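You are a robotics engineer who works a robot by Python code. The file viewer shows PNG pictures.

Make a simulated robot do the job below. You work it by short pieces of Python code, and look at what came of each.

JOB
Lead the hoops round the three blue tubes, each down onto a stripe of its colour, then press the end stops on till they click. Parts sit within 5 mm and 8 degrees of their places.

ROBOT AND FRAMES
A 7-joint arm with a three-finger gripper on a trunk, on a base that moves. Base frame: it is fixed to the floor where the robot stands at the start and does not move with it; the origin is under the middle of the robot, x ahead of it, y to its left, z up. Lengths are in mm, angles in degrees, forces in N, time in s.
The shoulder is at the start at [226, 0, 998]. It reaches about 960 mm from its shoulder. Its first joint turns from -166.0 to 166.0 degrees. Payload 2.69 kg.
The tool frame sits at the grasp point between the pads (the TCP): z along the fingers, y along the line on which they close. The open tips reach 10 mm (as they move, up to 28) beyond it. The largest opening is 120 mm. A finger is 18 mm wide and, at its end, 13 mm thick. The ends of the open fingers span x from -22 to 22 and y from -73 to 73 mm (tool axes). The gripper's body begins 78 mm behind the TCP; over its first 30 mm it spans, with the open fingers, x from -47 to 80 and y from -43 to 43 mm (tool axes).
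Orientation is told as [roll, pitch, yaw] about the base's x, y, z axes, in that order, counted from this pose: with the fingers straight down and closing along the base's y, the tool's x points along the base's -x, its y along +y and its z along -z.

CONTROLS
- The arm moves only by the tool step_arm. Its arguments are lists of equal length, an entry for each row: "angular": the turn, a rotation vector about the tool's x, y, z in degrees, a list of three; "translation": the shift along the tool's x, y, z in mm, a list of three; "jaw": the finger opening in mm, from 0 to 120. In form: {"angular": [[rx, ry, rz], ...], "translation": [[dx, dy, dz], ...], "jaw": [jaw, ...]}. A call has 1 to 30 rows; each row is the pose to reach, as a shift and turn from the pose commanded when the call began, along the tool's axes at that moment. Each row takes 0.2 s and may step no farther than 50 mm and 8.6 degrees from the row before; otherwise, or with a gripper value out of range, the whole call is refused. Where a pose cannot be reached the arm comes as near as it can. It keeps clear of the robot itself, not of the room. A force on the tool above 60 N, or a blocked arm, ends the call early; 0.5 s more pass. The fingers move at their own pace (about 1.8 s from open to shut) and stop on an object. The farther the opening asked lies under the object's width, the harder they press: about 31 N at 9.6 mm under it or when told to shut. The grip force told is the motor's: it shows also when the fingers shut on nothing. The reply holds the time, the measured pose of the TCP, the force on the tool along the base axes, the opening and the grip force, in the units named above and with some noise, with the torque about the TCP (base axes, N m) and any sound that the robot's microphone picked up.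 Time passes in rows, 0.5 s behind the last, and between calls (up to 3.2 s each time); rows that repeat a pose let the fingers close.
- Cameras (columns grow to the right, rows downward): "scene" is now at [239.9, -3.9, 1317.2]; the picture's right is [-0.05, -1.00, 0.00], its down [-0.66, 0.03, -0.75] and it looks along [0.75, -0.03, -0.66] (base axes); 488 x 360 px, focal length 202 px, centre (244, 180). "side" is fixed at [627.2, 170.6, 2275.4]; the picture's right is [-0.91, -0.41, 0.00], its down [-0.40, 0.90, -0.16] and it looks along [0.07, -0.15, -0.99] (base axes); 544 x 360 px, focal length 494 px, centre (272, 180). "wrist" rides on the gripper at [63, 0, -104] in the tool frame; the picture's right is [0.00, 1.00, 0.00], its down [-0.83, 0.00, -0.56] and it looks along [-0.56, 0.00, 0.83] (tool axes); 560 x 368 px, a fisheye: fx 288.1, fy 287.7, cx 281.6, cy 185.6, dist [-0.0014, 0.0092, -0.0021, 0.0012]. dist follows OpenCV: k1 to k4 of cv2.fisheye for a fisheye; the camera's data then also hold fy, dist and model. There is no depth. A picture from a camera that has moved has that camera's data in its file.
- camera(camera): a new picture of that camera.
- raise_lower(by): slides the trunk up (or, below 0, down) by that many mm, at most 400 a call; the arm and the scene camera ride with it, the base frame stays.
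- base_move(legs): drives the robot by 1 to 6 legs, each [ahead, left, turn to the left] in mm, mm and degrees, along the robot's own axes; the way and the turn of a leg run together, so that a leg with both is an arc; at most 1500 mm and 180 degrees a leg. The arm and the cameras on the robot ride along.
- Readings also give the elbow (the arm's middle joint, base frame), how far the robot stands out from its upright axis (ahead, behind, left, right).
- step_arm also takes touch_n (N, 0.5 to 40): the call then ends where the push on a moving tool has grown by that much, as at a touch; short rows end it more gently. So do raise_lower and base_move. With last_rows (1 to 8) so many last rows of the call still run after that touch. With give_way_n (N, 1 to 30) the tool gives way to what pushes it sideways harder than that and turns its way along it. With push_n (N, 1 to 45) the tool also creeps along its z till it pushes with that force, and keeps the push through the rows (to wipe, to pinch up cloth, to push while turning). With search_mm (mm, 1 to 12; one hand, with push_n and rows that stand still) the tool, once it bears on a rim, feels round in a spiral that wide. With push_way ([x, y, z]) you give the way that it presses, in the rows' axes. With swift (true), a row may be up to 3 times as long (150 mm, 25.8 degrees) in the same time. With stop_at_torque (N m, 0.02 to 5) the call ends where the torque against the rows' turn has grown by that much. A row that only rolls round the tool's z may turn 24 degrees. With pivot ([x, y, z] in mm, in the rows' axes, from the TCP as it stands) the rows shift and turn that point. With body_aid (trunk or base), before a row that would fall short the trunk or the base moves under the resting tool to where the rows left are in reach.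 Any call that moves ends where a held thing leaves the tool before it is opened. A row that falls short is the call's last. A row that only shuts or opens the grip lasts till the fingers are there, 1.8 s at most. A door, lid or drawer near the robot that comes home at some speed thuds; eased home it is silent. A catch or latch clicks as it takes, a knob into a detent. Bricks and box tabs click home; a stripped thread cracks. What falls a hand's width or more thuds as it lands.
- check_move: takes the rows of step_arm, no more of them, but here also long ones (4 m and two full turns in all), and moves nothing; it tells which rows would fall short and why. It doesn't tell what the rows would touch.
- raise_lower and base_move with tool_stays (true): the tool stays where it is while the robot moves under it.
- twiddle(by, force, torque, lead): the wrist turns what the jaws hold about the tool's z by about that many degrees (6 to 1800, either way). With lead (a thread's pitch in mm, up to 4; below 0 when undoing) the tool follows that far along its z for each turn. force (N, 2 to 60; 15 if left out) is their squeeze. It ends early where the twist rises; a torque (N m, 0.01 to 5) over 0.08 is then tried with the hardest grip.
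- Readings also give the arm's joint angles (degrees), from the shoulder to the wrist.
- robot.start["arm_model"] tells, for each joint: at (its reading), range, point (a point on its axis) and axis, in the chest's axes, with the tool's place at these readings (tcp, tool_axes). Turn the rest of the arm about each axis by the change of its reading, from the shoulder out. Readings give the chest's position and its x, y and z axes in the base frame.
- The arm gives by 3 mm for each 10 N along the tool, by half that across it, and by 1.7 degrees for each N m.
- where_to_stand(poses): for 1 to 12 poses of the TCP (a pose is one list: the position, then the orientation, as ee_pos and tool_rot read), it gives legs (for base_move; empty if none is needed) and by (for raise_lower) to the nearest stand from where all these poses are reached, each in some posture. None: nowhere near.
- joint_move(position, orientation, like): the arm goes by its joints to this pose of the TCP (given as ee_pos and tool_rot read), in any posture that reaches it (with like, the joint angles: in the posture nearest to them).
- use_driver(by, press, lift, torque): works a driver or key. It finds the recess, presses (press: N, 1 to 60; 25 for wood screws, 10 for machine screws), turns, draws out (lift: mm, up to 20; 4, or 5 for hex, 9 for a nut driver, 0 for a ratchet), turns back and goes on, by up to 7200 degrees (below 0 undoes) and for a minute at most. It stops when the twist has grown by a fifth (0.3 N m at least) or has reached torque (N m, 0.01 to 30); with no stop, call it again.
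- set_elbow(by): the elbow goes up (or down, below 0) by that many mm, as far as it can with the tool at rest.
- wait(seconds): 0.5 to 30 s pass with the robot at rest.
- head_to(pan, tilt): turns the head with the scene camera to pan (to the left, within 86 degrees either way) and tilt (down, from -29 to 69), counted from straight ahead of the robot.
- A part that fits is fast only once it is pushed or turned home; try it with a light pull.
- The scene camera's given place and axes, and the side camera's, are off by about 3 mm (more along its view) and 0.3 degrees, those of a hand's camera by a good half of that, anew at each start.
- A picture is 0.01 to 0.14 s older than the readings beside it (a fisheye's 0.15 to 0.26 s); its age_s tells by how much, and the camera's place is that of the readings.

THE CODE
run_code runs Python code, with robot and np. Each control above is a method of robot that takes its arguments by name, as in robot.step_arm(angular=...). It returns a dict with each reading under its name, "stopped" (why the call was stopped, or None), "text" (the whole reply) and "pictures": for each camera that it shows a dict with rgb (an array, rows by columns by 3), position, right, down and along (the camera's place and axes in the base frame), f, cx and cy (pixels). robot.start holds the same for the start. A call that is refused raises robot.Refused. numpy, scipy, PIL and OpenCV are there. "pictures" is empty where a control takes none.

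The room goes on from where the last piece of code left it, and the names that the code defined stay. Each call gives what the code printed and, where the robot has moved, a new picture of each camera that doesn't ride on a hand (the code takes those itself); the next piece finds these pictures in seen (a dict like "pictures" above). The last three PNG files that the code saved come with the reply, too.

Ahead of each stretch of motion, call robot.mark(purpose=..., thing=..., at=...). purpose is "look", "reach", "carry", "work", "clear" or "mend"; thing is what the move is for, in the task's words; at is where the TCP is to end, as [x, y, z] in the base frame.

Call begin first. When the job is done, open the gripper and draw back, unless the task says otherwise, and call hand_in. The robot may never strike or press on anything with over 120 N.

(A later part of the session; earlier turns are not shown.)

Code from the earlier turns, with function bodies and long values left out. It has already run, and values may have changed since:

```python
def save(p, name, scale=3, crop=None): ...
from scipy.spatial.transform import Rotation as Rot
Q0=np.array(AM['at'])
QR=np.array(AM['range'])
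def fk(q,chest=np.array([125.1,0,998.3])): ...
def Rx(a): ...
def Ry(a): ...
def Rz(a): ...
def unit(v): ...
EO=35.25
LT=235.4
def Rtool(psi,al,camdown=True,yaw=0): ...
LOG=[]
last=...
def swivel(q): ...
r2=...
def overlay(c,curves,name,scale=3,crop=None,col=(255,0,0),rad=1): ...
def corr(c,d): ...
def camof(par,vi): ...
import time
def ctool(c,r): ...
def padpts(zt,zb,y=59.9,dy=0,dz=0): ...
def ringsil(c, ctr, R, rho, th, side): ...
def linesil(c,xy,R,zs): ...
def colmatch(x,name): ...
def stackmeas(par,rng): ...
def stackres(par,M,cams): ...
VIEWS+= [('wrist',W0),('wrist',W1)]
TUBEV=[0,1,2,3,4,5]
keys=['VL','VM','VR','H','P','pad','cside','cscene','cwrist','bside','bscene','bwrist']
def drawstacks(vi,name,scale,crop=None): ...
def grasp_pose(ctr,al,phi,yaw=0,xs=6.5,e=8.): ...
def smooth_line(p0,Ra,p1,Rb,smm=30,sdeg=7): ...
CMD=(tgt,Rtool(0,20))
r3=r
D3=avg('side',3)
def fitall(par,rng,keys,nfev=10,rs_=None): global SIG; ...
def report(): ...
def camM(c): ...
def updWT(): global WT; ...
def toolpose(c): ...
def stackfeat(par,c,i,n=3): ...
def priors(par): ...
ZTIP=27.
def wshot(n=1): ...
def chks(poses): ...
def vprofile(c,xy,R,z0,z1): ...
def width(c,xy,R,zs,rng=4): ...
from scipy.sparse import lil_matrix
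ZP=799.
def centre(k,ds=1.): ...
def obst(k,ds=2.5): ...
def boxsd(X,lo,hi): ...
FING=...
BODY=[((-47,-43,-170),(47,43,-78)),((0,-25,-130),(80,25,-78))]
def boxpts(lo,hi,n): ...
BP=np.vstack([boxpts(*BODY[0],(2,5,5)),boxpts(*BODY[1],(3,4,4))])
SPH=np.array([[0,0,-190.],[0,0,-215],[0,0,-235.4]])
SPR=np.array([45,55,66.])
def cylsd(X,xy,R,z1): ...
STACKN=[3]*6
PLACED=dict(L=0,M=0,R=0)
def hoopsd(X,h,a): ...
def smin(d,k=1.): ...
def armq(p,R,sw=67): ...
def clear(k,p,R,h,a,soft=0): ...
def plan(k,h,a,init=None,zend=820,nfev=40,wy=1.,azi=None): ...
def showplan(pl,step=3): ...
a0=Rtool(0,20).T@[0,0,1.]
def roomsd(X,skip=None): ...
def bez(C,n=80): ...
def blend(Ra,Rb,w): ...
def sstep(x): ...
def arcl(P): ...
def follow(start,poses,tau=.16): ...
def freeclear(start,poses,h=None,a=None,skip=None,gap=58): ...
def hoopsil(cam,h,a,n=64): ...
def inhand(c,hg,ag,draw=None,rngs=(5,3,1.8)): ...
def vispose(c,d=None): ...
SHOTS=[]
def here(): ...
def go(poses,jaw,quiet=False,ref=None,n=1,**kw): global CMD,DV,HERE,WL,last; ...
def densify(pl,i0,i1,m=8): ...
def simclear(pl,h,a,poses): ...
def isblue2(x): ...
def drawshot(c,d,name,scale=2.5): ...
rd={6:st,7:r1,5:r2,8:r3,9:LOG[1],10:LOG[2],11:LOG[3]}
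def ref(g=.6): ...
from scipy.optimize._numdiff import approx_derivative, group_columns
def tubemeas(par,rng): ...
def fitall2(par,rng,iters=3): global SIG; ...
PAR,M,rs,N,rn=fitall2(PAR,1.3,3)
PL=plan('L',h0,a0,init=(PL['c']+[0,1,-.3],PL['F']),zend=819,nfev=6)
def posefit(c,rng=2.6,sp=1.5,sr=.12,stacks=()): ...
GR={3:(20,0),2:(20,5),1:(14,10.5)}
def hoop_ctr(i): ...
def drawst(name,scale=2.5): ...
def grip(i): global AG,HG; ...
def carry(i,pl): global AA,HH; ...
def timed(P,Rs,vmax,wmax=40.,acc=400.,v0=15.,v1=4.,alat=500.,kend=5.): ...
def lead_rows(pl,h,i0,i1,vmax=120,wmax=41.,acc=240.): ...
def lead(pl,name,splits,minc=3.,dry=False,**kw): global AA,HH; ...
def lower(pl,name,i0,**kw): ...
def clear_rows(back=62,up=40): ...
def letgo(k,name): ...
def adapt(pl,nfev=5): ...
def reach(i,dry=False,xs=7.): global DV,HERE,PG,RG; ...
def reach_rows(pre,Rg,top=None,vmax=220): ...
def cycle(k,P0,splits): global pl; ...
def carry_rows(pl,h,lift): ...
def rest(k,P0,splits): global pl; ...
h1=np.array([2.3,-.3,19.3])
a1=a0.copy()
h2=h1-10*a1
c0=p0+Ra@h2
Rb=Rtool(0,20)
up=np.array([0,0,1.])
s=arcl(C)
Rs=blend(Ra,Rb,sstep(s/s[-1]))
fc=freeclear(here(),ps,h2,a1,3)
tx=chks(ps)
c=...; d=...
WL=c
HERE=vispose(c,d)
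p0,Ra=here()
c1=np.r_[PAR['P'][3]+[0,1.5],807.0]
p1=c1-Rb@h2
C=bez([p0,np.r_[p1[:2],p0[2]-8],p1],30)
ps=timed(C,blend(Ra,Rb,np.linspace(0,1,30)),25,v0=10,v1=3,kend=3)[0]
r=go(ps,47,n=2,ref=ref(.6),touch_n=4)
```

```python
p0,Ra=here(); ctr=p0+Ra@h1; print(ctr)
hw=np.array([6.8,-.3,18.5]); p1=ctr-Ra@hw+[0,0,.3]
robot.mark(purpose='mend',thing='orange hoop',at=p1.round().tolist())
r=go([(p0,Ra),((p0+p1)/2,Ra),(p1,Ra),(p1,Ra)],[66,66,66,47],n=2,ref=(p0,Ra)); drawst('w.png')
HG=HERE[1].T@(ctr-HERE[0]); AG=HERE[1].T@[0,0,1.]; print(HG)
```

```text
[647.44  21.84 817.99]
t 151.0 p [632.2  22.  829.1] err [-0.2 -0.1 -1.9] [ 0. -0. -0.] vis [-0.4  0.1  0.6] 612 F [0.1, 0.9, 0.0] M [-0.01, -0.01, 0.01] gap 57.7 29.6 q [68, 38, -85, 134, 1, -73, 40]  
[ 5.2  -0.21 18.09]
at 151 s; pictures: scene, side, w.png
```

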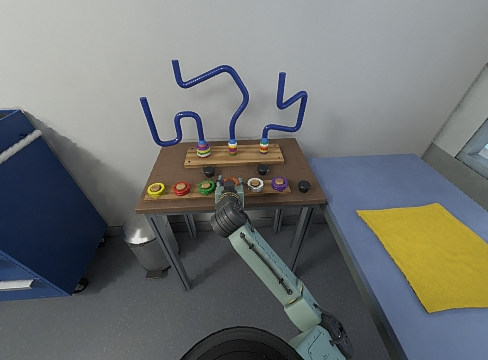

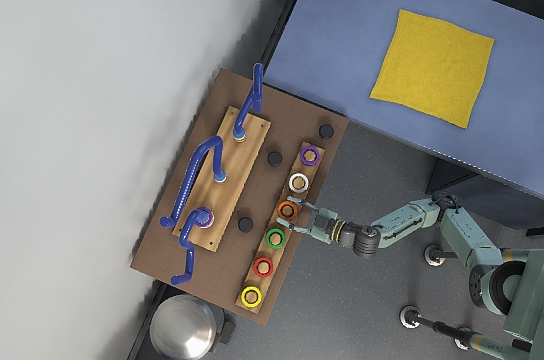

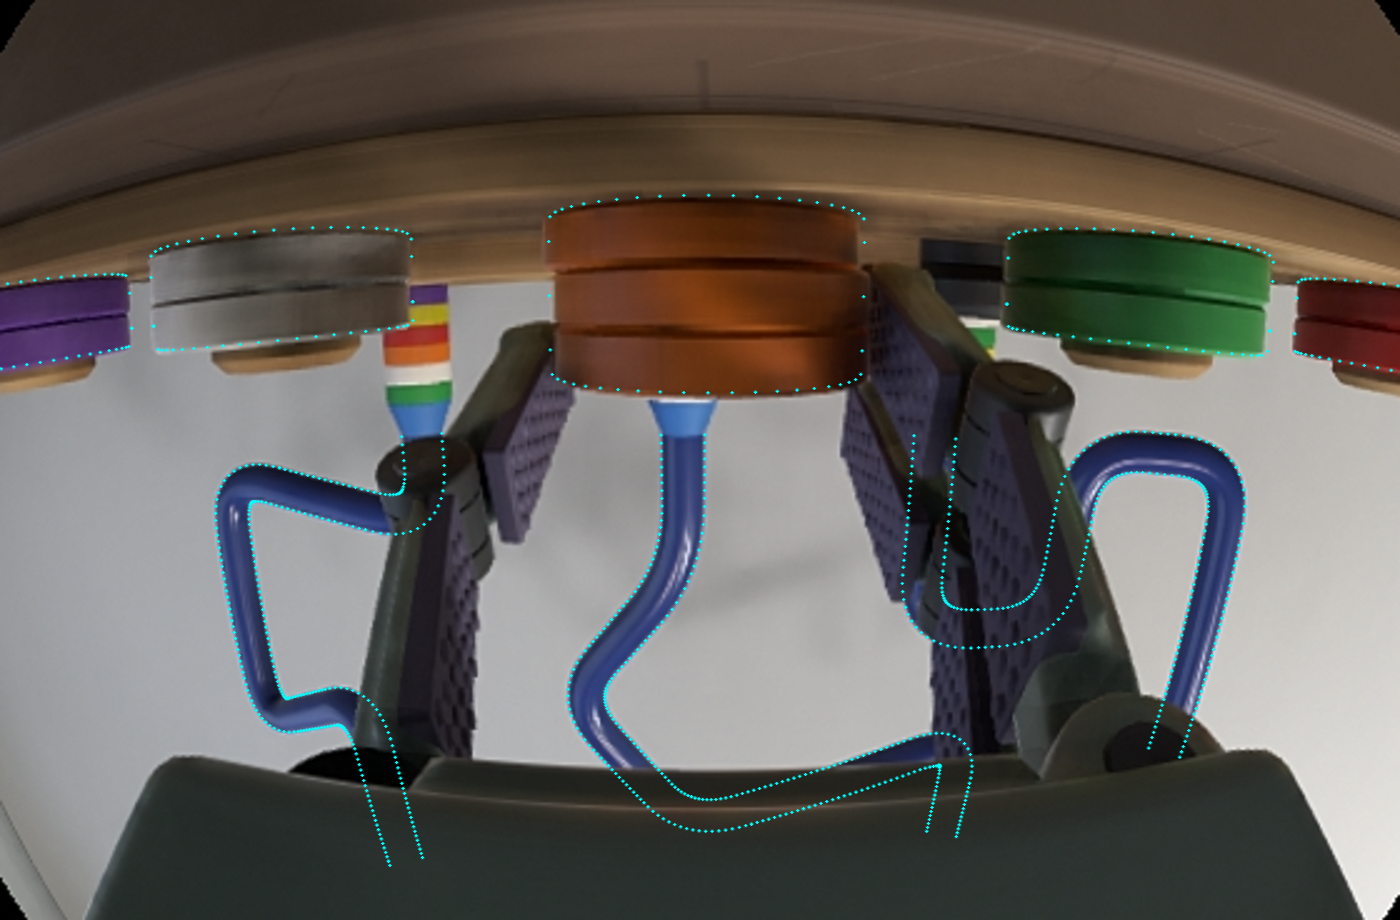

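```python
HG=np.array([6.2,-.3,18.]); rest('L',PL,(0,44,84))
```

```text
16 {'hand_tube': 16.1, 'body_room': 36.4, 'wrist_room': 117.3, 'fing_room': 7.7, 'hoop_tube': 5.9, 'q4': 135.7, 'q6min': 72.1, 'q6max': 97.4} every row is in reach
t 154.7 p [ 806.4  310.2 1094.6] err [ 0.4 -0.9 -0.4] [-0.  -0.3 -0.3] vis [-0.6  0.9  0.1] 255 F [-0.3, 1.2, -0.3] M [0.0, -0.01, -0.04] gap 57.7 30.0 q [-2, 87, -55, 72, 11, -84, 53]  
  in hand [ 5.9 -0.3 19.1] [-0.3 -0.   1.1  0.   0. ] 75 0.19 axis off plan 0.1
lead 0 44 28 [ 6.7  7.2 13.6 17.2 24. ] every row is in reach
t 160.6 p [836.9 230.  903.2] err [0.4 0.3 1. ] [ 0.4  0.3 -0. ] vis [ 0.5 -0.7 -0.4] 207 F [-0.3, -0.3, -0.1] M [0.04, 0.0, 0.02] gap 57.7 30.2 q [9, 105, -123, 83, 9, -72, -44]  
   slip [-0.1  0.  -0.   0.1 -0. ] 65 0.29
lead 44 84 26 [ 4.8  5.4 14.5 28.6 25.8] every row is in reach
t 166.0 p [849.3 146.2 903.2] err [-0.   0.6  0.3] [-0.7 -0.2  0.1] vis [-0.4 -0.   0.7] 269 F [0.1, 0.2, -0.1] M [-0.01, 0.0, -0.01] gap 57.7 30.3 q [18, 68, -65, 84, 0, -76, 56]  
   slip [ 0.   0.  -0.2 -0.1 -0. ] 65 0.3
lower to 869.7 3 [ 2.9 10.1 20.9 24.  78.1] every row is in reach
t 166.9 p [849.5 146.7 882.7] err [-0.1  1.2  1.1] [-0.  -0.   0.2] vis [ 1.   0.8 -0.1] 269 F [-0.3, 0.3, 0.0] M [0.05, 0.02, -0.02] gap 57.7 29.8 q [18, 66, -64, 83, -1, -76, 59]  
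   hoop at [-0.1  1.2  1.1]
t 168.8 p [788.9 159.1 893.1] err [ 0.  -0.3 -1.6] [ 0.7  0.2 -0.2] vis [ 0.7 -0.5  0.6] 590 F [-0.7, 0.0, -0.1] M [0.0, 0.04, 0.02] gap 72.6 0.0 q [20, 64, -66, 96, -2, -86, 60]
at 169 s; pictures: scene, side, h.png, w.png
```

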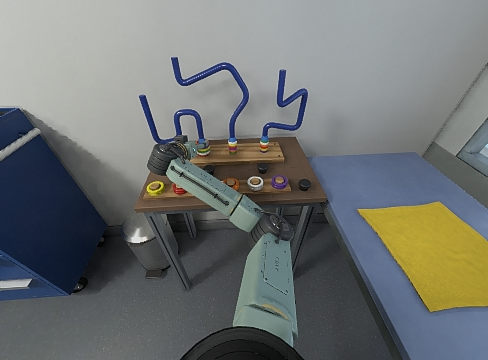

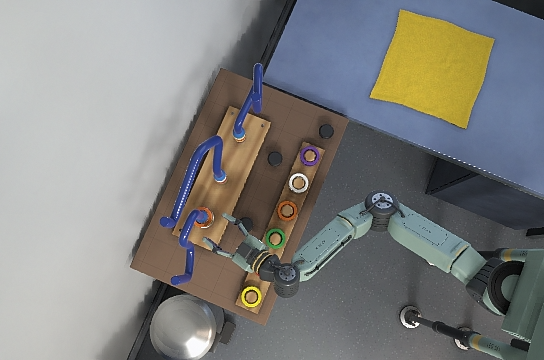

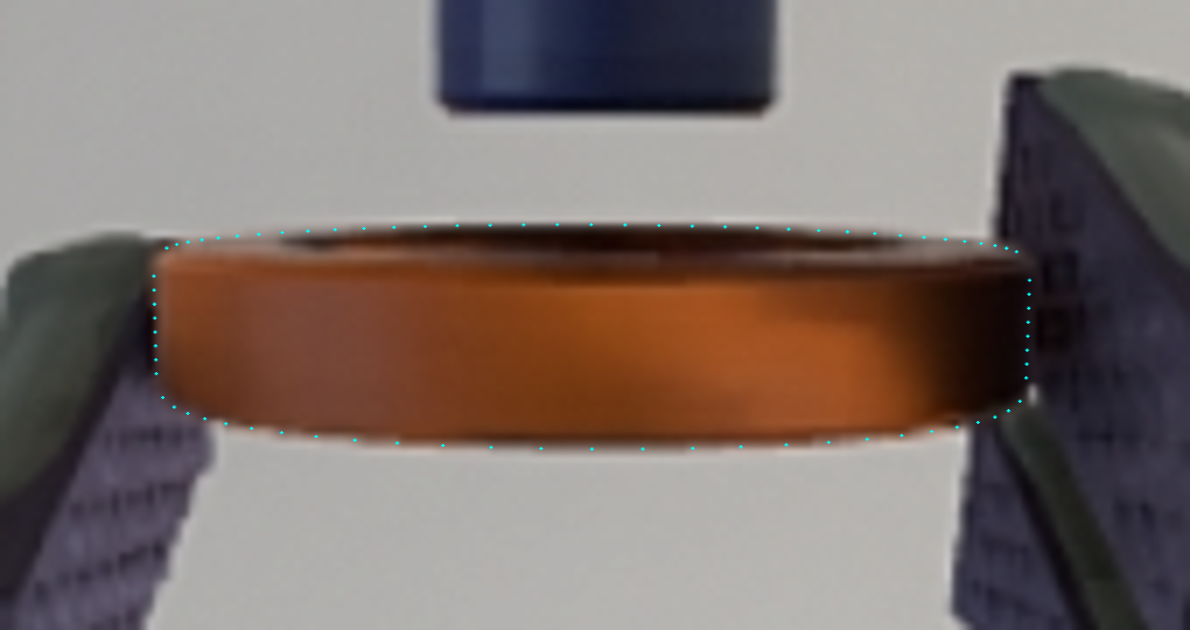

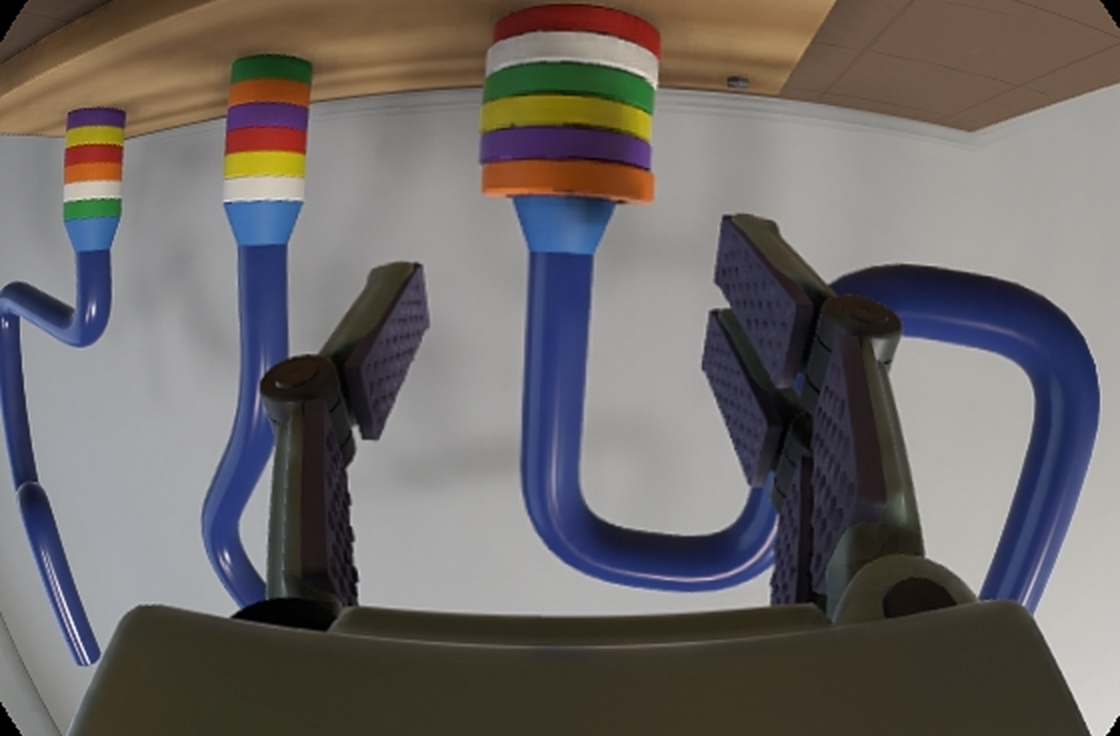

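```python
print(last['chest position'],last['trunk travel left (down, up)'],len(SHOTS),len(LOG))
off=len(LOG)-len(SHOTS)
sel=[]
for j,(c,d,ne) in enumerate(SHOTS):
    l=LOG[j+off]
    if l['ee_pos'][0]<640 and l['finger_gap']<60 or (l['ee_pos'][0]<640 and l['ee_pos'][1]<-50): sel.append(j)
print([(j,LOG[j+off]['ee_pos']) for j in sel])
tips=[j for j in range(len(SHOTS)) if LOG[j+off]['ee_pos'][2]>1050][:2]
for j in sel+tips:
    c,d,ne=SHOTS[j]; vi=len(VIEWS); VIEWS.append(('wrist',c)); TUBEV.append(vi); PAR['v%d'%vi]=posefit(c)[0]
    if LOG[j+off]['finger_gap']<60: rd[vi]=LOG[j+off]
PARold=PAR; t0=time.time(); PAR,M,rs,N,rn=fitall2(PAR,1.3,3); print(time.time()-t0)
for k in keys: print(k,np.round(PAR[k],2).tolist(),np.abs(PAR[k]-PARold[k]).max().round(2))
```

```text
[-20.7, 0.4, 988.8] [-568.0, 45.0] 44 47
[(5, [627.3, -68.8, 857.1]), (6, [633.3, -70.1, 828.2]), (13, [631.1, 110.3, 828.5]), (20, [628.1, 291.8, 832.4]), (26, [629.6, -158.5, 859.3]), (27, [636.3, -159.2, 829.1]), (34, [631.6, 19.2, 826.8]), (36, [631.0, 21.1, 851.9]), (37, [630.1, 21.7, 827.2]), (38, [630.9, 22.2, 830.1])]
33.056641578674316
VL [[820.94, 310.36, 1069.72], [820.95, 310.36, 879.75], [853.22, 226.35, 879.64], [863.18, 226.18, 989.67], [865.42, 141.3, 989.47], [865.41, 141.29, 876.0]] 0.34
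VM [[884.0, 191.54, 1170.0], [884.0, 191.53, 1079.83], [888.23, 11.64, 1149.72], [880.07, -58.65, 1040.18], [868.46, 11.03, 949.6], [868.46, 11.03, 876.0]] 0.57
VR [[822.82, -165.38, 1141.5], [822.82, -165.38, 1015.43], [865.24, -269.51, 1069.56], [875.09, -269.08, 900.13], [871.9, -129.23, 929.54], [871.91, -129.23, 876.0]] 1.37
H [28.98, 20.08, 791.63, 9.86, 1.25, 14.24, 816.9] 0.05
P [[641.44, 291.33], [643.66, 201.16], [645.67, 110.84], [647.84, 20.58], [650.49, -69.56], [652.53, -159.64]] 0.46
pad [9.29, -37.62] 0.03
cside [-3.64, -3.98, -2.05, -0.16, 0.0, -0.33] 2.11
cscene [0.5, -3.13, 5.94, -0.08, -0.13, 0.22] 1.11
cwrist [-1.86, 0.34, 0.41, -0.0, -0.03, 0.1] 0.04
bside [-0.15] 0.02
bscene [-0.14] 0.01
bwrist [-0.18] 0.02
at 169 s; pictures: none, as the robot has not moved
```

```python
del clear.O
ch=np.array([-20.6,0.1,last['chest position'][2]]); S=ch+[100,0,0]
_room=roomsd
def roomsd(X,skip=None):
    d=_room(X,skip)
    for k in 'LMR':
        if PLACED[k]==6: d=np.minimum(d,cylsd(X,PAR['V'+k][-1,:2],31.5,ZP+60))
    return d
def nominal(n):
    pg,Rg=grasp_pose(np.zeros(3),*GR[n],xs=6.5,e=8.5); return Rg.T@(-pg)+[0,-.3,0],Rg.T@[0,0,1.]
h2n,a2n=nominal(2); print(h2n,a2n)
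P_,T_,s_=centre('R'); print(s_[-1],[round(s_[np.argmin(np.linalg.norm(P_-v,axis=1))]) for v in PAR['VR']])
t0=time.time(); PR=plan('R',h2n,a2n,zend=817,nfev=40,wy=.3,azi=lambda s:np.interp(s,[0,140,205,400,490,700],[0,0,28,28,0,10])); print(time.time()-t0); showplan(PR,3)
```

```text
[ 8.88 -0.3  18.5 ] [-0.94  0.09 -0.34]
617.56239225207 [0, 115, 219, 370, 496, 541]
113.39137196540833
R cost 9470 it 39 N 100 rot 489.0 min [ 1.1   1.89 11.81  7.33  6.05]
0 [ 823 -165 1155] yaw    0 down   20 [ 11.2  19.4  41.3 305.8 370.4] [ 55  96 -56  80  61 -60  31]
3 [ 823 -165 1119] yaw   -0 down   20 [  9.   16.2  30.2 269.3 333.6] [ 56  92 -58  85  57 -59  35]
6 [ 823 -165 1083] yaw   -2 down   19 [  8.9  15.9  25.7 232.3 293.7] [ 58  88 -60  89  51 -57  38]
9 [ 823 -165 1053] yaw   -3 down   16 [  8.2   7.3  30.8 197.8 251.7] [ 59  84 -63  94  42 -55  37]
12 [ 823 -167 1044] yaw   -4 down   10 [  7.    7.4  28.7 176.  221.6] [ 61  81 -66  97  34 -50  28]
15 [ 825 -170 1037] yaw   -2 down    3 [  5.9   7.9  28.  154.7 183.9] [ 63  78 -69  99  24 -42  19]
18 [ 826 -175 1031] yaw    0 down   -5 [  5.1   5.6  30.2 139.1 140.9] [ 65  75 -73  99   9 -31  15]
21 [ 832 -188 1030] yaw    3 down   -8 [  4.6   5.3  26.9 139.3 124.2] [ 66  74 -74  96   5 -23  -5]
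24 [ 837 -200 1033] yaw    3 down   -2 [  6.3   6.8  20.3 167.6 152.5] [ 66  76 -71  94  25 -26 -41]
27 [ 843 -214 1041] yaw    0 down    7 [  8.   10.4  11.8 187.6 193.8] [ 64  80 -68  90  40 -36 -68]
30 [ 852 -237 1052] yaw   -3 down   17 [  8.2   7.2  23.4 220.  244.9] [ 60  85 -64  83  52 -47 -83]
33 [ 854 -244 1055] yaw   -1 down   26 [  7.3   6.6  26.3 244.6 285.5] [ 57  90 -62  74  64 -55 -87]
36 [ 856 -250 1056] yaw    8 down   32 [  5.9   6.3  31.7 264.7 309.1] [ 54  94 -61  62  81 -59 -97]
39 [ 858 -255 1055] yaw   21 down   36 [  5.3   5.5  34.6 284.  326.6] [  47   99  -63   40  100  -67 -113]
42 [ 865 -268 1039] yaw   32 down   27 [  1.1   1.9  26.9 245.9 296.7] None
45 [ 868 -270 1016] yaw   31 down   18 [  4.8   6.2  23.3 195.6 247.1] [ 49  92 -65  33 128 -59 -84]
48 [ 869 -269 1008] yaw   25 down   16 [  6.4   7.   20.1 182.7 223.3] [ 55  88 -66  49 120 -47 -65]
51 [ 870 -269  984] yaw   25 down   16 [  8.6  17.7  21.8 162.5 202.4] [ 55  86 -66  49 121 -46 -51]
54 [ 872 -269  950] yaw   29 down   14 [  8.6  13.1  23.9 123.2 172. ] [ 53  84 -67  42 130 -49 -55]
57 [ 873 -268  928] yaw   32 down    9 [  8.4   7.4  24.1  89.6 141.3] [ 51  82 -68  34 142 -53 -61]
60 [ 873 -266  921] yaw   33 down   -1 [ 7.2  6.4 28.5 64.9 97.2] [ 49  79 -69  29 157 -55 -67]
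63 [ 873 -262  917] yaw   32 down  -11 [ 5.8  6.  33.6 36.5 50.5] [ 48  76 -70  28 172 -56 -74]
66 [ 873 -260  914] yaw   31 down  -17 [ 5.4  5.5 34.4 21.9 22.4] [ 46  74 -70  26 180 -57 -77]
69 [ 873 -247  909] yaw   30 down  -17 [ 3.3  4.  29.2 20.6  8.4] [  48   72  -71   32 -179  -52  -62]
72 [ 874 -216  911] yaw   27 down  -12 [ 6.1  9.5 15.8 46.2 14.8] [ 55  71 -74  50 176 -37 -26]
75 [ 873 -186  918] yaw   28 down   -7 [ 8.  17.1 22.6 57.7 17.5] [ 57  71 -74  58 164 -30   2]
78 [ 873 -159  923] yaw   28 down   -1 [ 8.1 11.  25.2 78.7 43.5] [ 58  73 -74  65 144 -26  22]
81 [ 872 -149  922] yaw   25 down    7 [ 7.8 10.9 21.5 84.  79.2] [ 58  74 -73  71 114 -25  39]
84 [ 872 -142  919] yaw   18 down   13 [  7.3   7.   21.1  79.3 102.8] [ 59  75 -72  78  79 -27  58]
87 [ 872 -134  911] yaw   11 down   16 [  6.3   6.5  22.9  62.  103.3] [ 58  75 -73  83  53 -32  66]
90 [ 872 -130  900] yaw    6 down   18 [  7.    6.6  22.   47.5 101.8] [ 56  74 -73  85  43 -37  58]
93 [ 872 -129  888] yaw    6 down   21 [  8.1   9.6  18.9  43.8 102.6] [ 55  75 -73  85  45 -40  42]
96 [ 872 -129  854] yaw   11 down   26 [ 1.8 10.8 20.6 22.6 89.9] [ 55  74 -73  80  57 -40  22]
99 [ 872 -129  817] yaw   20 down   31 [ 1.1  9.7 15.   8.7 75.8] [ 53  74 -73  71  77 -42  -5]
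99 [ 872 -129  817] yaw   20 down   31 [ 1.1  9.7 15.   8.7 75.8] [ 53  74 -73  71  77 -42  -5]
at 169 s; pictures: none, as the robot has not moved
```

```python
def jac(q,chs):
    p,R,pp,ax=fk(q,chs); return p,R,np.vstack([np.cross(ax,p-pp).T,ax.T]),pp
def track(q,poses,chs,W=np.ones(7),k0=0.,qh=None,klim=0.,sub=2):
    q=np.array(q,float); out=[]
    for p1,R1 in poses:
        for it in range(sub+1):
            p,R,J,_=jac(q,chs); e=np.r_[p1-p,Rot.from_matrix(R1@R.T).as_rotvec()]; J=J/np.r_[[300.]*3,1,1,1][:,None]; e=e/np.r_[[300.]*3,1,1,1]
            Jw=J*W; Ji=(Jw.T@np.linalg.inv(Jw@Jw.T+1e-5*np.eye(6)))*W[:,None]; dq=np.degrees(Ji@e)
            if it==0 and k0: z=k0*(qh-q); dq+=z-Ji@(J@z)
            q=q+dq
        out.append(q.copy())
    return np.array(out)
chs=np.array([-20.6,.1,998.]); ll=[l for l in LOG]
# green hoop run: tip stop, mid stop, cone stop
idx=[j for j,l in enumerate(ll) if l['ee_pos'][2]>1050]; j=idx[2]
hg=np.array([5.4,-.3,19.])
pa=lead_rows(PL,hg,0,44)[0]; pb=lead_rows(PL,hg,44,84)[0]
for k0,qh in ((0,Q0),(.02,Q0),(.05,Q0),(.02,QR.mean(1)),(.05,QR.mean(1)),(.2,QR.mean(1))):
    qa_=track(ll[j]['joint angles'],pa,chs,k0=k0,qh=qh); qb_=track(ll[j+1]['joint angles'],pb,chs,k0=k0,qh=qh)
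    print(k0,qa_[-1].round(),ll[j+1]['joint angles'],qb_[-1].round(),ll[j+2]['joint angles'])
for l in ll[2:]:
    q=np.array(l['joint angles']); J=jac(q,chs)[2]; n=np.linalg.svd(J/np.r_[[300.]*3,1,1,1][:,None])[2][-1]; n*=-np.sign(n[2])
    print(q.round().astype(int),round(swivel(q)),'n.q',(n@q).round(),'n.mid',(n@(q-QR.mean(1))).round(),'n.home',(n@(q-Q0)).round(),l['chest position'][2],l['trunk travel left (down, up)'][1])
```

```text
0 [  10.  103. -122.   83.    7.  -72.  -45.] [9.5, 103.1, -121.7, 83.0, 7.3, -72.5, -45.6] [ 19.  68. -68.  84.   0. -76.  58.] [19.3, 68.5, -67.5, 84.1, 0.6, -75.9, 57.6]
0.02 [ 17.  83. -97.  83. -11. -72. -68.] [9.5, 103.1, -121.7, 83.0, 7.3, -72.5, -45.6] [ 10.  55. -46.  84. -13. -74.  42.] [19.3, 68.5, -67.5, 84.1, 0.6, -75.9, 57.6]
0.05 [ 14.  60. -69.  83. -28. -64. -91.] [9.5, 103.1, -121.7, 83.0, 7.3, -72.5, -45.6] [ -4.  48. -23.  84. -23. -70.  29.] [19.3, 68.5, -67.5, 84.1, 0.6, -75.9, 57.6]
0.02 [ 17.  83. -97.  83. -10. -72. -67.] [9.5, 103.1, -121.7, 83.0, 7.3, -72.5, -45.6] [  9.  55. -44.  84. -13. -74.  41.] [19.3, 68.5, -67.5, 84.1, 0.6, -75.9, 57.6]
0.05 [ 14.  61. -71.  83. -27. -65. -90.] [9.5, 103.1, -121.7, 83.0, 7.3, -72.5, -45.6] [ -4.  48. -22.  84. -23. -70.  28.] [19.3, 68.5, -67.5, 84.1, 0.6, -75.9, 57.6]
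0.2 [   2.   46.  -42.   83.  -39.  -54. -108.] [9.5, 103.1, -121.7, 83.0, 7.3, -72.5, -45.6] [-19.  46.   1.  84. -32. -65.  18.] [19.3, 68.5, -67.5, 84.1, 0.6, -75.9, 57.6]
[  2  91 -63  73  19 -82  59] 68 n.q 95.0 n.mid 84.0 n.home 67.0 999.8 38.0
[  11   94 -110   83    5  -71   16] 108 n.q 112.0 n.mid 99.0 n.home 95.0 995.6 38.0
[   9  105 -122   83    6  -73  -48] 124 n.q 89.0 n.mid 77.0 n.home 75.0 997.4 38.0
[ 19  68 -67  84   0 -75  57] 58 n.q 102.0 n.mid 89.0 n.home 80.0 998.9 38.0
[ 16  63 -66  79  -3 -75  65] 55 n.q 101.0 n.mid 89.0 n.home 83.0 996.4 38.0
[ 19  62 -66  93  -2 -87  63] 54 n.q 101.0 n.mid 88.0 n.home 85.0 998.1 38.0
[ 80  43 -81 135  16 -68  34] 43 n.q 79.0 n.mid 61.0 n.home 23.0 998.0 38.0
[ 83  41 -85 133  13 -64  33] 42 n.q 74.0 n.mid 55.0 n.home 23.0 998.1 38.0
[  1  89 -59  74  16 -84  56] 64 n.q 90.0 n.mid 79.0 n.home 66.0 996.4 38.0
[  10  103 -123   84    6  -73  -44] 124 n.q 89.0 n.mid 77.0 n.home 76.0 1000.4 38.0
[ 18  66 -64  85  -1 -76  55] 55 n.q 98.0 n.mid 86.0 n.home 78.0 997.2 38.0
[ 16  62 -64  81  -4 -76  62] 53 n.q 99.0 n.mid 87.0 n.home 81.0 996.7 38.0
[ 18  61 -64  95  -3 -88  60] 52 n.q 98.0 n.mid 86.0 n.home 83.0 999.0 38.0
[ 48  44 -81 134  -6 -87  51] 44 n.q 101.0 n.mid 83.0 n.home 82.0 998.8 38.0
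[ 51  42 -85 132  -8 -82  51] 43 n.q 100.0 n.mid 81.0 n.home 84.0 998.8 38.0
[ -2  85 -53  72  10 -84  52] 56 n.q 80.0 n.mid 71.0 n.home 63.0 996.3 38.0
[  10  103 -122   83    7  -72  -46] 123 n.q 88.0 n.mid 77.0 n.home 74.0 997.8 38.0
[ 19  68 -68  84   1 -76  58] 59 n.q 103.0 n.mid 90.0 n.home 81.0 997.4 38.0
[ 18  64 -67  81  -2 -76  64] 56 n.q 103.0 n.mid 91.0 n.home 84.0 999.3 38.0
[ 20  64 -67  94  -2 -87  63] 56 n.q 103.0 n.mid 89.0 n.home 86.0 998.9 38.0
[  15   56  -78  117  -10 -100   68] 55 n.q 108.0 n.mid 92.0 n.home 106.0 996.5 38.0
[ 16  55 -80 115 -11 -97  70] 55 n.q 111.0 n.mid 95.0 n.home 108.0 996.8 38.0
[ -3  85 -52  72   9 -84  51] 55 n.q 79.0 n.mid 70.0 n.home 63.0 997.1 38.0
[  10  102 -122   82    4  -72  -44] 122 n.q 89.0 n.mid 77.0 n.home 78.0 996.4 38.0
[ 19  68 -66  83   1 -76  57] 58 n.q 101.0 n.mid 89.0 n.home 79.0 996.5 38.0
[ 18  65 -66  81  -2 -75  63] 57 n.q 102.0 n.mid 90.0 n.home 83.0 997.9 38.0
[ 20  63 -67  95  -2 -86  63] 55 n.q 103.0 n.mid 90.0 n.home 86.0 999.1 38.0
[ 90  47 -79 130  30 -59  26] 47 n.q 70.0 n.mid 53.0 n.home -5.0 997.3 38.0
[ 91  44 -82 128  27 -56  24] 45 n.q 66.0 n.mid 49.0 n.home -5.0 997.3 38.0
[  2  91 -63  74  18 -83  59] 68 n.q 95.0 n.mid 84.0 n.home 67.0 999.2 38.0
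[  10  104 -123   83    8  -72  -44] 124 n.q 90.0 n.mid 78.0 n.home 74.0 996.5 38.0
[ 18  66 -65  84  -1 -76  55] 56 n.q 99.0 n.mid 86.0 n.home 79.0 997.3 38.0
[ 17  63 -64  82  -4 -76  60] 53 n.q 99.0 n.mid 87.0 n.home 81.0 997.3 38.0
[ 20  61 -66  96  -5 -86  60] 53 n.q 101.0 n.mid 88.0 n.home 86.0 997.4 38.0
[ 66  42 -82 137   3 -78  42] 42 n.q 90.0 n.mid 72.0 n.home 55.0 997.5 38.0
[ 69  39 -86 134   1 -74  41] 40 n.q 86.0 n.mid 67.0 n.home 54.0 997.5 38.0
[  0  85 -55  75  11 -84  54] 59 n.q 85.0 n.mid 74.0 n.home 65.0 1000.0 38.0
[ 65  41 -81 136   3 -77  41] 41 n.q 90.0 n.mid 72.0 n.home 54.0 998.5 38.0
[ 69  38 -86 135   0 -73  40] 39 n.q 85.0 n.mid 66.0 n.home 54.0 998.6 38.0
[ 68  38 -85 134   1 -73  40] 39 n.q 86.0 n.mid 68.0 n.home 54.0 998.5 38.0
[ -2  87 -55  72  11 -84  53] 59 n.q 83.0 n.mid 73.0 n.home 65.0 990.6 38.0
[   9  105 -123   83    9  -72  -44] 125 n.q 91.0 n.mid 79.0 n.home 75.0 992.7 45.0
[ 18  68 -65  84   0 -76  56] 57 n.q 100.0 n.mid 87.0 n.home 80.0 988.5 45.0
[ 18  66 -64  83  -1 -76  59] 56 n.q 99.0 n.mid 87.0 n.home 80.0 988.5 45.0
[ 20  64 -66  96  -2 -86  60] 55 n.q 101.0 n.mid 88.0 n.home 85.0 988.8 45.0
at 169 s; pictures: none, as the robot has not moved
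```

```python
from scipy.sparse import block_diag, identity
from scipy.sparse.linalg import spsolve
def plan2(k,h,a,init=None,zend=820,nfev=40,azi=None,tilt=None,srange=None,S_=None,q4min=0,yawmax=60,wz=1.,wzmin=None,hs=6.,fs=6.):
    P,T,s=centre(k); ang=np.r_[0,np.cumsum(np.degrees(np.arccos(np.clip(np.sum(T[1:]*T[:-1],1),-1,1))))]; send=s[-1]
    P=np.vstack([P[0]+np.arange(14,0,-1)[:,None]*[0,0,1.],P]); T=np.vstack([np.tile(T[0],(14,1)),T]); s=np.r_[np.arange(-14,0),s]; ang=np.r_[np.zeros(14),ang]
    keep=~((s>send-80)&(P[:,2]<zend))
    if srange: keep&=(s>=srange[0])&(s<=srange[1])
    P,T,s,ang=P[keep],T[keep],s[keep],ang[keep]
    mt=s/12+ang/9; N=int(mt[-1]-mt[0])+1 if init is None else len(init[0]); u=np.linspace(mt[0],mt[-1],N); sn=np.interp(u,mt,s)
    A=np.stack([np.interp(u,mt,P[:,j]) for j in range(3)],1); TA_=np.stack([np.interp(u,mt,T[:,j]) for j in range(3)],1); TA_/=np.linalg.norm(TA_,axis=1,keepdims=True)
    def frame(ax,f): f=unit(f-ax*(f@ax)); return np.stack([f,np.cross(ax,f),ax],1)
    Ft=frame(a,np.array([0,0,1.]))
    if init is None:
        Ri=np.array([frame(-t,np.array([1.,0,0]))@Rz(azi(x) if azi else 0)@Ry(tilt(x) if tilt else 0)@Ft.T for t,x in zip(TA_,sn)]); ci=A.copy()
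    else:
        ci,Fw=init; Ri=Fw@Ft.T
    O=[obst(j) for j in 'LMR']; Pk,rk,_=O['LMR'.index(k)]; Pa=np.vstack([o[0][::3] for o in O]); ra=np.concatenate([o[1][::3] for o in O])
    near=lambda Q,X,m:np.argsort(np.linalg.norm(Q[None]-X[:,None],axis=-1),1)[:,:m]
    ih=near(Pk,ci,40); jf=near(Pk,ci,90); jb=near(Pa,ci-[60,0,0],50)
    sleeve=(A[:,2]<880)&(sn>send-75); hz=lambda x:np.maximum(x,0); S2_=S if S_ is None else S_
    low=A[:,2]<960
    def dec(x): return ci+x[:,:3],Rot.from_rotvec(x[:,3:],degrees=True).as_matrix()@Ri
    first=np.zeros(N); lastn=np.zeros(N)
    if not srange: first[0]=1; lastn[-1]=1
    def fn(x):
        c,R=dec(x); p=c-R@h; loc=lambda Q:np.einsum('nmi,nij->nmj',Q-p[:,None],R); w=lambda Q: p[:,None]+np.einsum('nij,mj->nmi',R,Q)
        dh=hoopsd(loc(Pk[ih]),h,a)-rk[ih]; X=loc(Pk[jf]); df=np.min([boxsd(X,*b) for b in FING[:4]],0)-rk[jf]
        X=loc(Pa[jb]); db=np.min([boxsd(X,*b) for b in BODY+FING[4:]],0)-ra[jb]
        dr=np.full((N,len(BP)),99.); dw=np.full((N,3),99.)
        if low.any():
            dr[low]=roomsd(w(BP)[low]); dw[low]=roomsd(w(SPH)[low])-SPR
        W=p-LT*R[:,:,2]; d=np.linalg.norm(W-S2_,axis=1); dmax=2*np.hypot(360,EO)*np.cos(np.radians(max(q4min,12)/2-5.6)) if q4min else 9999
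        yaw=np.degrees(np.arctan2(R[:,1,2],R[:,0,2])); nf=(1-first)[:,None]
        t1=np.where(sleeve,3.,9.5)[:,None]; t2=np.where(sleeve,1.5,hs)[:,None]
        return np.c_[hz(t1-dh)*.7*nf,hz(t2-dh)*3*nf,hz(fs+2-df)*.6,hz(fs-df)*2.5,hz(12-db)*1.,hz(10-dr)*.8,hz(18-dw)*.8,np.sum((c-A)*TA_,1)*.5,hz(d-dmax)*.7,hz(np.abs(yaw)-yawmax)*.7,
                     R[:,1,2]*.7,(R[:,2,2]+.25)*1.,hz((wzmin or 0)-W[:,2])*.3,(c-A)*np.where(sleeve,1.,.1)[:,None],(c-A)*3*(first+lastn)[:,None],(R@a-[0,0,1])*40*first[:,None]]
    def fsm(xf):
        c,R=dec(xf.reshape(N,6)); Rr=Rot.from_matrix(R); w=(Rr[1:]*Rr[:-1].inv()).as_rotvec(degrees=True); dz=np.diff(R[:,:,2],axis=0)*57.3
        return np.r_[np.c_[w*.45,dz*.7*wz].ravel(),np.c_[np.diff(w,axis=0)*1.2,np.diff(dz,axis=0)*1.5*wz,np.diff(c-A,2,axis=0)*1.].ravel()]
    sp=lil_matrix(((N-1)*6+(N-2)*9,N*6),dtype=int); o=0
    for i in range(N-1): sp[o:o+6,6*i:6*i+12]=1; o+=6
    for i in range(N-2): sp[o:o+9,6*i:6*i+18]=1; o+=9
    sp=sp.tocsr(); grp=np.arange(N*6)%18; x=np.zeros((N,6)); r1=fn(x); r2=fsm(x.ravel()); cost=np.sum(r1**2)+r2@r2; lam=.3
    for it in range(nfev):
        J1=np.stack([(fn(x+np.eye(6)[j]*1e-3)-r1)/1e-3 for j in range(6)],-1)
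        J2=approx_derivative(fsm,x.ravel(),method='2-point',abs_step=1e-3,f0=r2,sparsity=(sp,grp))
        H=block_diag(list(np.einsum('nmi,nmj->nij',J1,J1)))+J2.T@J2; g=np.einsum('nmi,nm->ni',J1,r1).ravel()+J2.T@r2
        for _ in range(8):
            dx=spsolve((H+lam*identity(N*6)).tocsc(),-g).reshape(N,6); a1=fn(x+dx); a2=fsm((x+dx).ravel()); c2=np.sum(a1**2)+a2@a2
            if c2<cost: break
            lam*=4
        else: break
        imp=1-c2/cost; x=x+dx; r1,r2,cost=a1,a2,c2; lam=max(lam/3,1e-3)
        if imp<2e-4 and lam<.1: break
    c,R=dec(x); return dict(k=k,c=c,R=R,F=R@Ft,h=h,a=a,s=sn,cost=cost,it=it)
def brief(pl):
    p=pl['c']-pl['R']@pl['h']; cl=clear(pl['k'],p,pl['R'],pl['h'],pl['a']); z=pl['R'][:,:,2]; Rr=Rot.from_matrix(pl['R'])
    yaw=np.degrees(np.arctan2(z[:,1],z[:,0])); dn=-np.degrees(np.arcsin(z[:,2])); ns=pl['c'][:,2]>880
    return 'cost %.0f it %d min %s yaw %.0f..%.0f down %.0f..%.0f rot %.0f'%(pl['cost'],pl['it'],cl[ns].min(0).round(1),yaw.min(),yaw.max(),dn.min(),dn.max(),np.degrees((Rr[1:]*Rr[:-1].inv()).magnitude()).sum())
def nom(al,phi,e,xs=6.5):
    pg,Rg=grasp_pose(np.zeros(3),al,phi,xs=xs,e=e); return Rg.T@(-pg)+[0,-.3,0],Rg.T@[0,0,1.]
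t0=time.time(); EXP={}
for al,e in ((20,8.5),(20,4.5),(10,4.5),(4,4.5)):
    for nm,az,ti in (('A',[0,0,35,45,30],[0,0,0,0,0]),('B',[0,0,35,35,20],[0,0,0,-18,-10])):
        sx=[100,160,215,255,320]
        q=plan2('R',*nom(al,5,e),srange=(140,320),azi=lambda s:np.interp(s,sx,az),tilt=lambda s:np.interp(s,sx,ti),nfev=40,yawmax=45); EXP[al,e,nm]=q
        print(al,e,nm,brief(q),round(time.time()-t0))
```

```text
20 8.5 A cost 5875 it 39 min [  4.8   5.6   8.3 145.6 201.6] yaw -5..47 down 10..34 rot 128 5
20 8.5 B cost 3003 it 39 min [  4.9   5.    7.4 139.9 208.1] yaw -3..62 down 11..57 rot 145 10
20 4.5 A cost 2655 it 39 min [  5.    5.1  15.1 137.7 182.2] yaw -1..59 down 5..54 rot 151 16
20 4.5 B cost 2654 it 39 min [  5.    5.1  15.2 136.4 181.9] yaw -1..59 down 5..54 rot 148 21
10 4.5 A cost 2494 it 39 min [  5.5   5.2  16.8 113.3 162.9] yaw 9..58 down 2..45 rot 139 25
10 4.5 B cost 2484 it 39 min [  5.5   5.1  14.  112.1 160.3] yaw 8..58 down 2..45 rot 136 30
4 4.5 A cost 2350 it 39 min [  5.5   5.3  27.2 101.  138.5] yaw 17..57 down -5..39 rot 137 36
4 4.5 B cost 2328 it 39 min [  5.5   5.3  23.1 100.9 137.7] yaw 16..57 down -6..39 rot 136 42
at 169 s; pictures: none, as the robot has not moved
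```

```python
def grasp_pose2(ctr,al,phi,yaw=0,xs=6.5,e=8.,up=False):
    if not up: return grasp_pose(ctr,al,phi,yaw,xs,e)
    R=Rz(yaw)@Rx(-phi)@Rtool(0,al,camdown=False)
    h=np.array([-(xs+29*np.cos(np.radians(al))*np.sin(np.radians(phi))),0,ZTIP-e])
    return np.asarray(ctr)-R@h,R
def nom(al,phi,e,xs=6.5,up=False):
    pg,Rg=grasp_pose2(np.zeros(3),al,phi,xs=xs,e=e,up=up); return Rg.T@(-pg)+[0,-.3,0],Rg.T@[0,0,1.]
t0=time.time()
SA=np.array([150,0,1040.])
A1=plan2('R',*nom(10,4,4.5),zend=830,azi=lambda s:np.interp(s,[0,150,215,260,310,380,440,500,700],[5,5,35,40,25,25,15,0,10]),nfev=60,S_=SA,q4min=40,yawmax=45,hs=5.5,fs=5.5)
print('A',brief(A1),time.time()-t0)
B1=plan2('R',*nom(15,4,7,up=True),zend=817,azi=lambda s:np.interp(s,[0,60,115,160,215,400,460,520,700],[-15,-25,-45,-30,0,0,-25,-30,-10]),nfev=60,q4min=40,yawmax=45)
print('B',brief(B1),time.time()-t0)
def table(pl,step=4,qs=None):
    p=pl['c']-pl['R']@pl['h']; cl=clear(pl['k'],p,pl['R'],pl['h'],pl['a'])
    for i in list(range(0,len(p)-1,step))+[len(p)-1]:
        z=pl['R'][i][:,2]
        print(i,pl['c'][i].round().astype(int),'yaw %4.0f dn %4.0f'%(np.degrees(np.arctan2(z[1],z[0])),-np.degrees(np.arcsin(z[2]))),'W',(p[i]-LT*z).round().astype(int),cl[i].round(1),'' if qs is None else qs[i].round().astype(int))
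table(A1); table(B1)
```

```text
A cost 16985 it 59 min [ 2.9  3.3 18.2 27.9 10.1] yaw -6..49 down -32..42 rot 492 21.174805402755737
B cost 5088 it 59 min [  4.9   5.    9.7  38.9 -53.3] yaw -47..30 down -59..29 rot 474 44.67723751068115
0 [ 823 -165 1155] yaw   -1 dn    9 W [ 570 -162 1205] [ 11.1  19.2  42.8 286.6 328.4] 
4 [ 823 -165 1107] yaw   -2 dn    8 W [ 568 -158 1149] [  8.8  17.2  36.2 236.2 273.7] 
8 [ 823 -165 1059] yaw   -3 dn    4 W [ 567 -150 1087] [  8.   16.4  38.2 181.2 213.1] 
12 [ 824 -167 1043] yaw   -5 dn   -4 W [ 567 -140 1034] [  6.6  11.7  37.8 140.8 163.2] 
16 [ 826 -173 1033] yaw   -4 dn  -18 W [ 579 -149  961] [  5.4   7.   37.5 102.9  89.4] 
20 [ 830 -183 1029] yaw    6 dn  -31 W [ 608 -199  898] [ 5.5  5.9 36.5 81.  25.6] 
24 [ 834 -194 1031] yaw   16 dn  -27 W [ 611 -251  914] [ 6.7  5.4 35.7 92.1 37.4] 
28 [ 845 -219 1043] yaw   14 dn   -5 W [ 594 -274 1018] [  8.   10.4  31.  162.7 142.8] 
32 [ 854 -243 1055] yaw   11 dn   19 W [ 613 -280 1138] [  7.4   5.8  34.1 238.2 261.4] 
36 [ 857 -248 1056] yaw   16 dn   36 W [ 654 -299 1208] [  6.4   6.5  38.4 278.3 327.1] 
40 [ 859 -254 1056] yaw   32 dn   42 W [ 692 -348 1228] [  5.4   5.9  37.1 303.8 352.6] 
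44 [ 862 -263 1052] yaw   46 dn   26 W [ 698 -424 1171] [  5.1   4.9  37.6 263.1 323.4] 
48 [ 868 -270 1014] yaw   46 dn    6 W [ 689 -451 1050] [  6.4   7.6  34.  170.9 229. ] 
52 [ 871 -269  973] yaw   42 dn    3 W [ 678 -440  994] [  8.6  17.1  37.1 127.8 173.5] 
56 [ 873 -269  931] yaw   39 dn   -1 W [ 672 -430  934] [  8.3  12.2  36.1  75.6 115.9] 
60 [ 874 -267  922] yaw   36 dn   -8 W [ 667 -418  895] [ 7.9  7.5 36.9 49.4 76.7] 
64 [ 874 -265  920] yaw   30 dn  -14 W [ 657 -394  868] [ 7.2  6.5 38.9 32.3 40.7] 
68 [ 874 -238  908] yaw   17 dn   -9 W [ 632 -319  874] [ 3.   3.8 28.6 40.7 10.1] 
72 [ 869 -214  911] yaw   10 dn   -1 W [ 617 -268  905] [ 3.9  5.8 28.1 60.5 28.2] 
76 [ 873 -175  920] yaw   10 dn    1 W [ 620 -227  923] [ 8.7 17.7 36.3 65.3 46.5] 
80 [ 872 -152  923] yaw   10 dn    3 W [ 620 -204  939] [ 8.2 12.7 34.5 73.1 62.2] 
84 [ 872 -143  920] yaw    9 dn    5 W [ 620 -191  947] [ 7.1  8.1 30.6 65.  67.8] 
88 [ 872 -135  911] yaw    9 dn    6 W [ 621 -182  946] [ 6.5  5.4 27.8 43.4 65.5] 
92 [ 872 -130  896] yaw   14 dn    9 W [ 626 -193  943] [ 7.7  6.2 20.6 32.7 63.2] 
96 [ 872 -129  855] yaw   21 dn   13 W [ 639 -218  922] [ 2.1 11.  30.1  8.7 45.7] 
98 [ 872 -129  830] yaw   23 dn   16 W [ 646 -226  909] [ 1.8 10.7 27.5  9.1 31.9] 
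0 [ 823 -165 1155] yaw  -33 dn   14 W [ 616  -32 1225] [ 11.1  19.3  41.6 327.8 344. ] 
4 [ 823 -165 1107] yaw  -34 dn   11 W [ 616  -26 1165] [  8.7  15.4  31.4 273.7 284. ] 
8 [ 823 -165 1059] yaw  -36 dn    5 W [ 618  -16 1089] [  7.8  13.6  32.9 212.7 208.5] 
12 [ 824 -167 1043] yaw  -38 dn   -9 W [ 624  -10 1011] [  6.5   9.5  36.9 154.9 129.2] 
16 [ 826 -173 1033] yaw  -36 dn  -31 W [647 -40 908] [ 5.6  7.  35.  78.8 26.3] 
20 [ 830 -183 1029] yaw  -20 dn  -53 W [ 682 -123  829] [  5.9   7.3  34.1  45.2 -41.2] 
24 [ 833 -191 1030] yaw   10 dn  -58 W [ 698 -207  813] [  7.3   7.2  34.4  39.8 -42.6] 
28 [ 845 -220 1044] yaw   20 dn  -46 W [ 676 -272  859] [  7.9  13.8  29.3  87.2 -13.9] 
32 [ 855 -244 1056] yaw   13 dn  -26 W [ 629 -288  944] [  7.6  11.2  20.5 124.4  67.3] 
36 [ 857 -249 1056] yaw   10 dn   -6 W [ 605 -286 1032] [  6.4   9.8  26.5 185.  156. ] 
40 [ 859 -254 1056] yaw   15 dn   12 W [ 616 -311 1110] [  5.8   7.6  30.7 243.6 235. ] 
44 [ 863 -264 1049] yaw   28 dn   19 W [ 648 -371 1136] [  4.9   5.   33.7 247.5 272.4] 
48 [ 868 -269 1020] yaw   29 dn   14 W [ 652 -388 1088] [  7.5  11.8  27.9 210.7 232.7] 
52 [ 871 -269  973] yaw   26 dn   11 W [ 647 -378 1029] [  8.9  16.4  29.9 163.4 174.8] 
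56 [ 873 -269  930] yaw   22 dn    7 W [ 641 -365  971] [  8.3  14.7  32.6 116.6 117.3] 
60 [ 874 -265  919] yaw   19 dn    3 W [ 635 -353  939] [ 7.5 10.9 29.9 91.5 83.2] 
64 [ 874 -258  912] yaw   17 dn   -1 W [ 631 -338  912] [ 6.8  6.7 28.4 70.6 51.6] 
68 [ 874 -245  908] yaw   14 dn   -2 W [ 629 -317  902] [ 6.7  6.  25.6 46.8 33.9] 
72 [ 874 -221  910] yaw   15 dn    4 W [ 630 -295  929] [ 8.1 14.  22.9 73.4 53.4] 
76 [ 873 -174  920] yaw   15 dn   14 W [ 635 -246  980] [  8.1  12.   28.8  97.5 103.1] 
80 [ 872 -154  923] yaw    8 dn   24 W [ 642 -194 1025] [  7.6   6.2  22.6 107.3 143.6] 
84 [ 871 -143  918] yaw  -14 dn   28 W [ 653  -96 1043] [  5.9   5.7  10.8 104.  160.1] 
88 [ 872 -133  909] yaw  -40 dn   27 W [ 697    6 1033] [  6.7   6.2  30.1  96.6 153.2] 
92 [ 871 -130  898] yaw  -47 dn   20 W [709  43 993] [  7.4   5.9  29.6  79.8 117. ] 
96 [ 872 -129  854] yaw  -46 dn   18 W [704  43 939] [ 2.  10.9 28.7 38.  64.2] 
99 [ 872 -129  817] yaw  -46 dn   19 W [706  42 908] [ 1.9  8.3 19.7  8.8 36.1]
at 169 s; pictures: none, as the robot has not moved
```

```python
def circ(c,ax,r,n=36):
    e1=unit(np.cross(ax,[.3,.5,.8])); e2=np.cross(ax,e1); t=np.linspace(0,2*np.pi,n,endpoint=False)[:,None]; return c+r*(np.cos(t)*e1+np.sin(t)*e2)
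def armcurves(q,chs):
    p,R,pp,ax=fk(q,chs); W=pp[5]; cs=[circ(W+ax[5]*s_*48,ax[5],40) for s_ in (-1,1)]+[circ(pp[3]+ax[3]*s_*55,ax[3],48) for s_ in (-1,1)]
    cs+=[circ(p+R@[0,0,z],R[:,2],r) for z,r in ((-160,38),(-190,40))]+[circ(W-ax[4]*d,ax[4],42) for d in (60,150,240)]
    return cs
overlay(camof(PAR,4),armcurves(r2['joint angles'],chs),'s.png',6,(110,145,340,250))
cD3=corr(D3,PAR['cside']); overlay(cD3,armcurves(r3['joint angles'],chs),'d.png',7,(280,165,430,335))
overlay(camof(PAR,1),armcurves(Q0,np.array([125.1,0,998.3])),'s2.png',5,(0,40,200,240))
```

```text
at 169 s; pictures: s.png, d.png, s2.png
```

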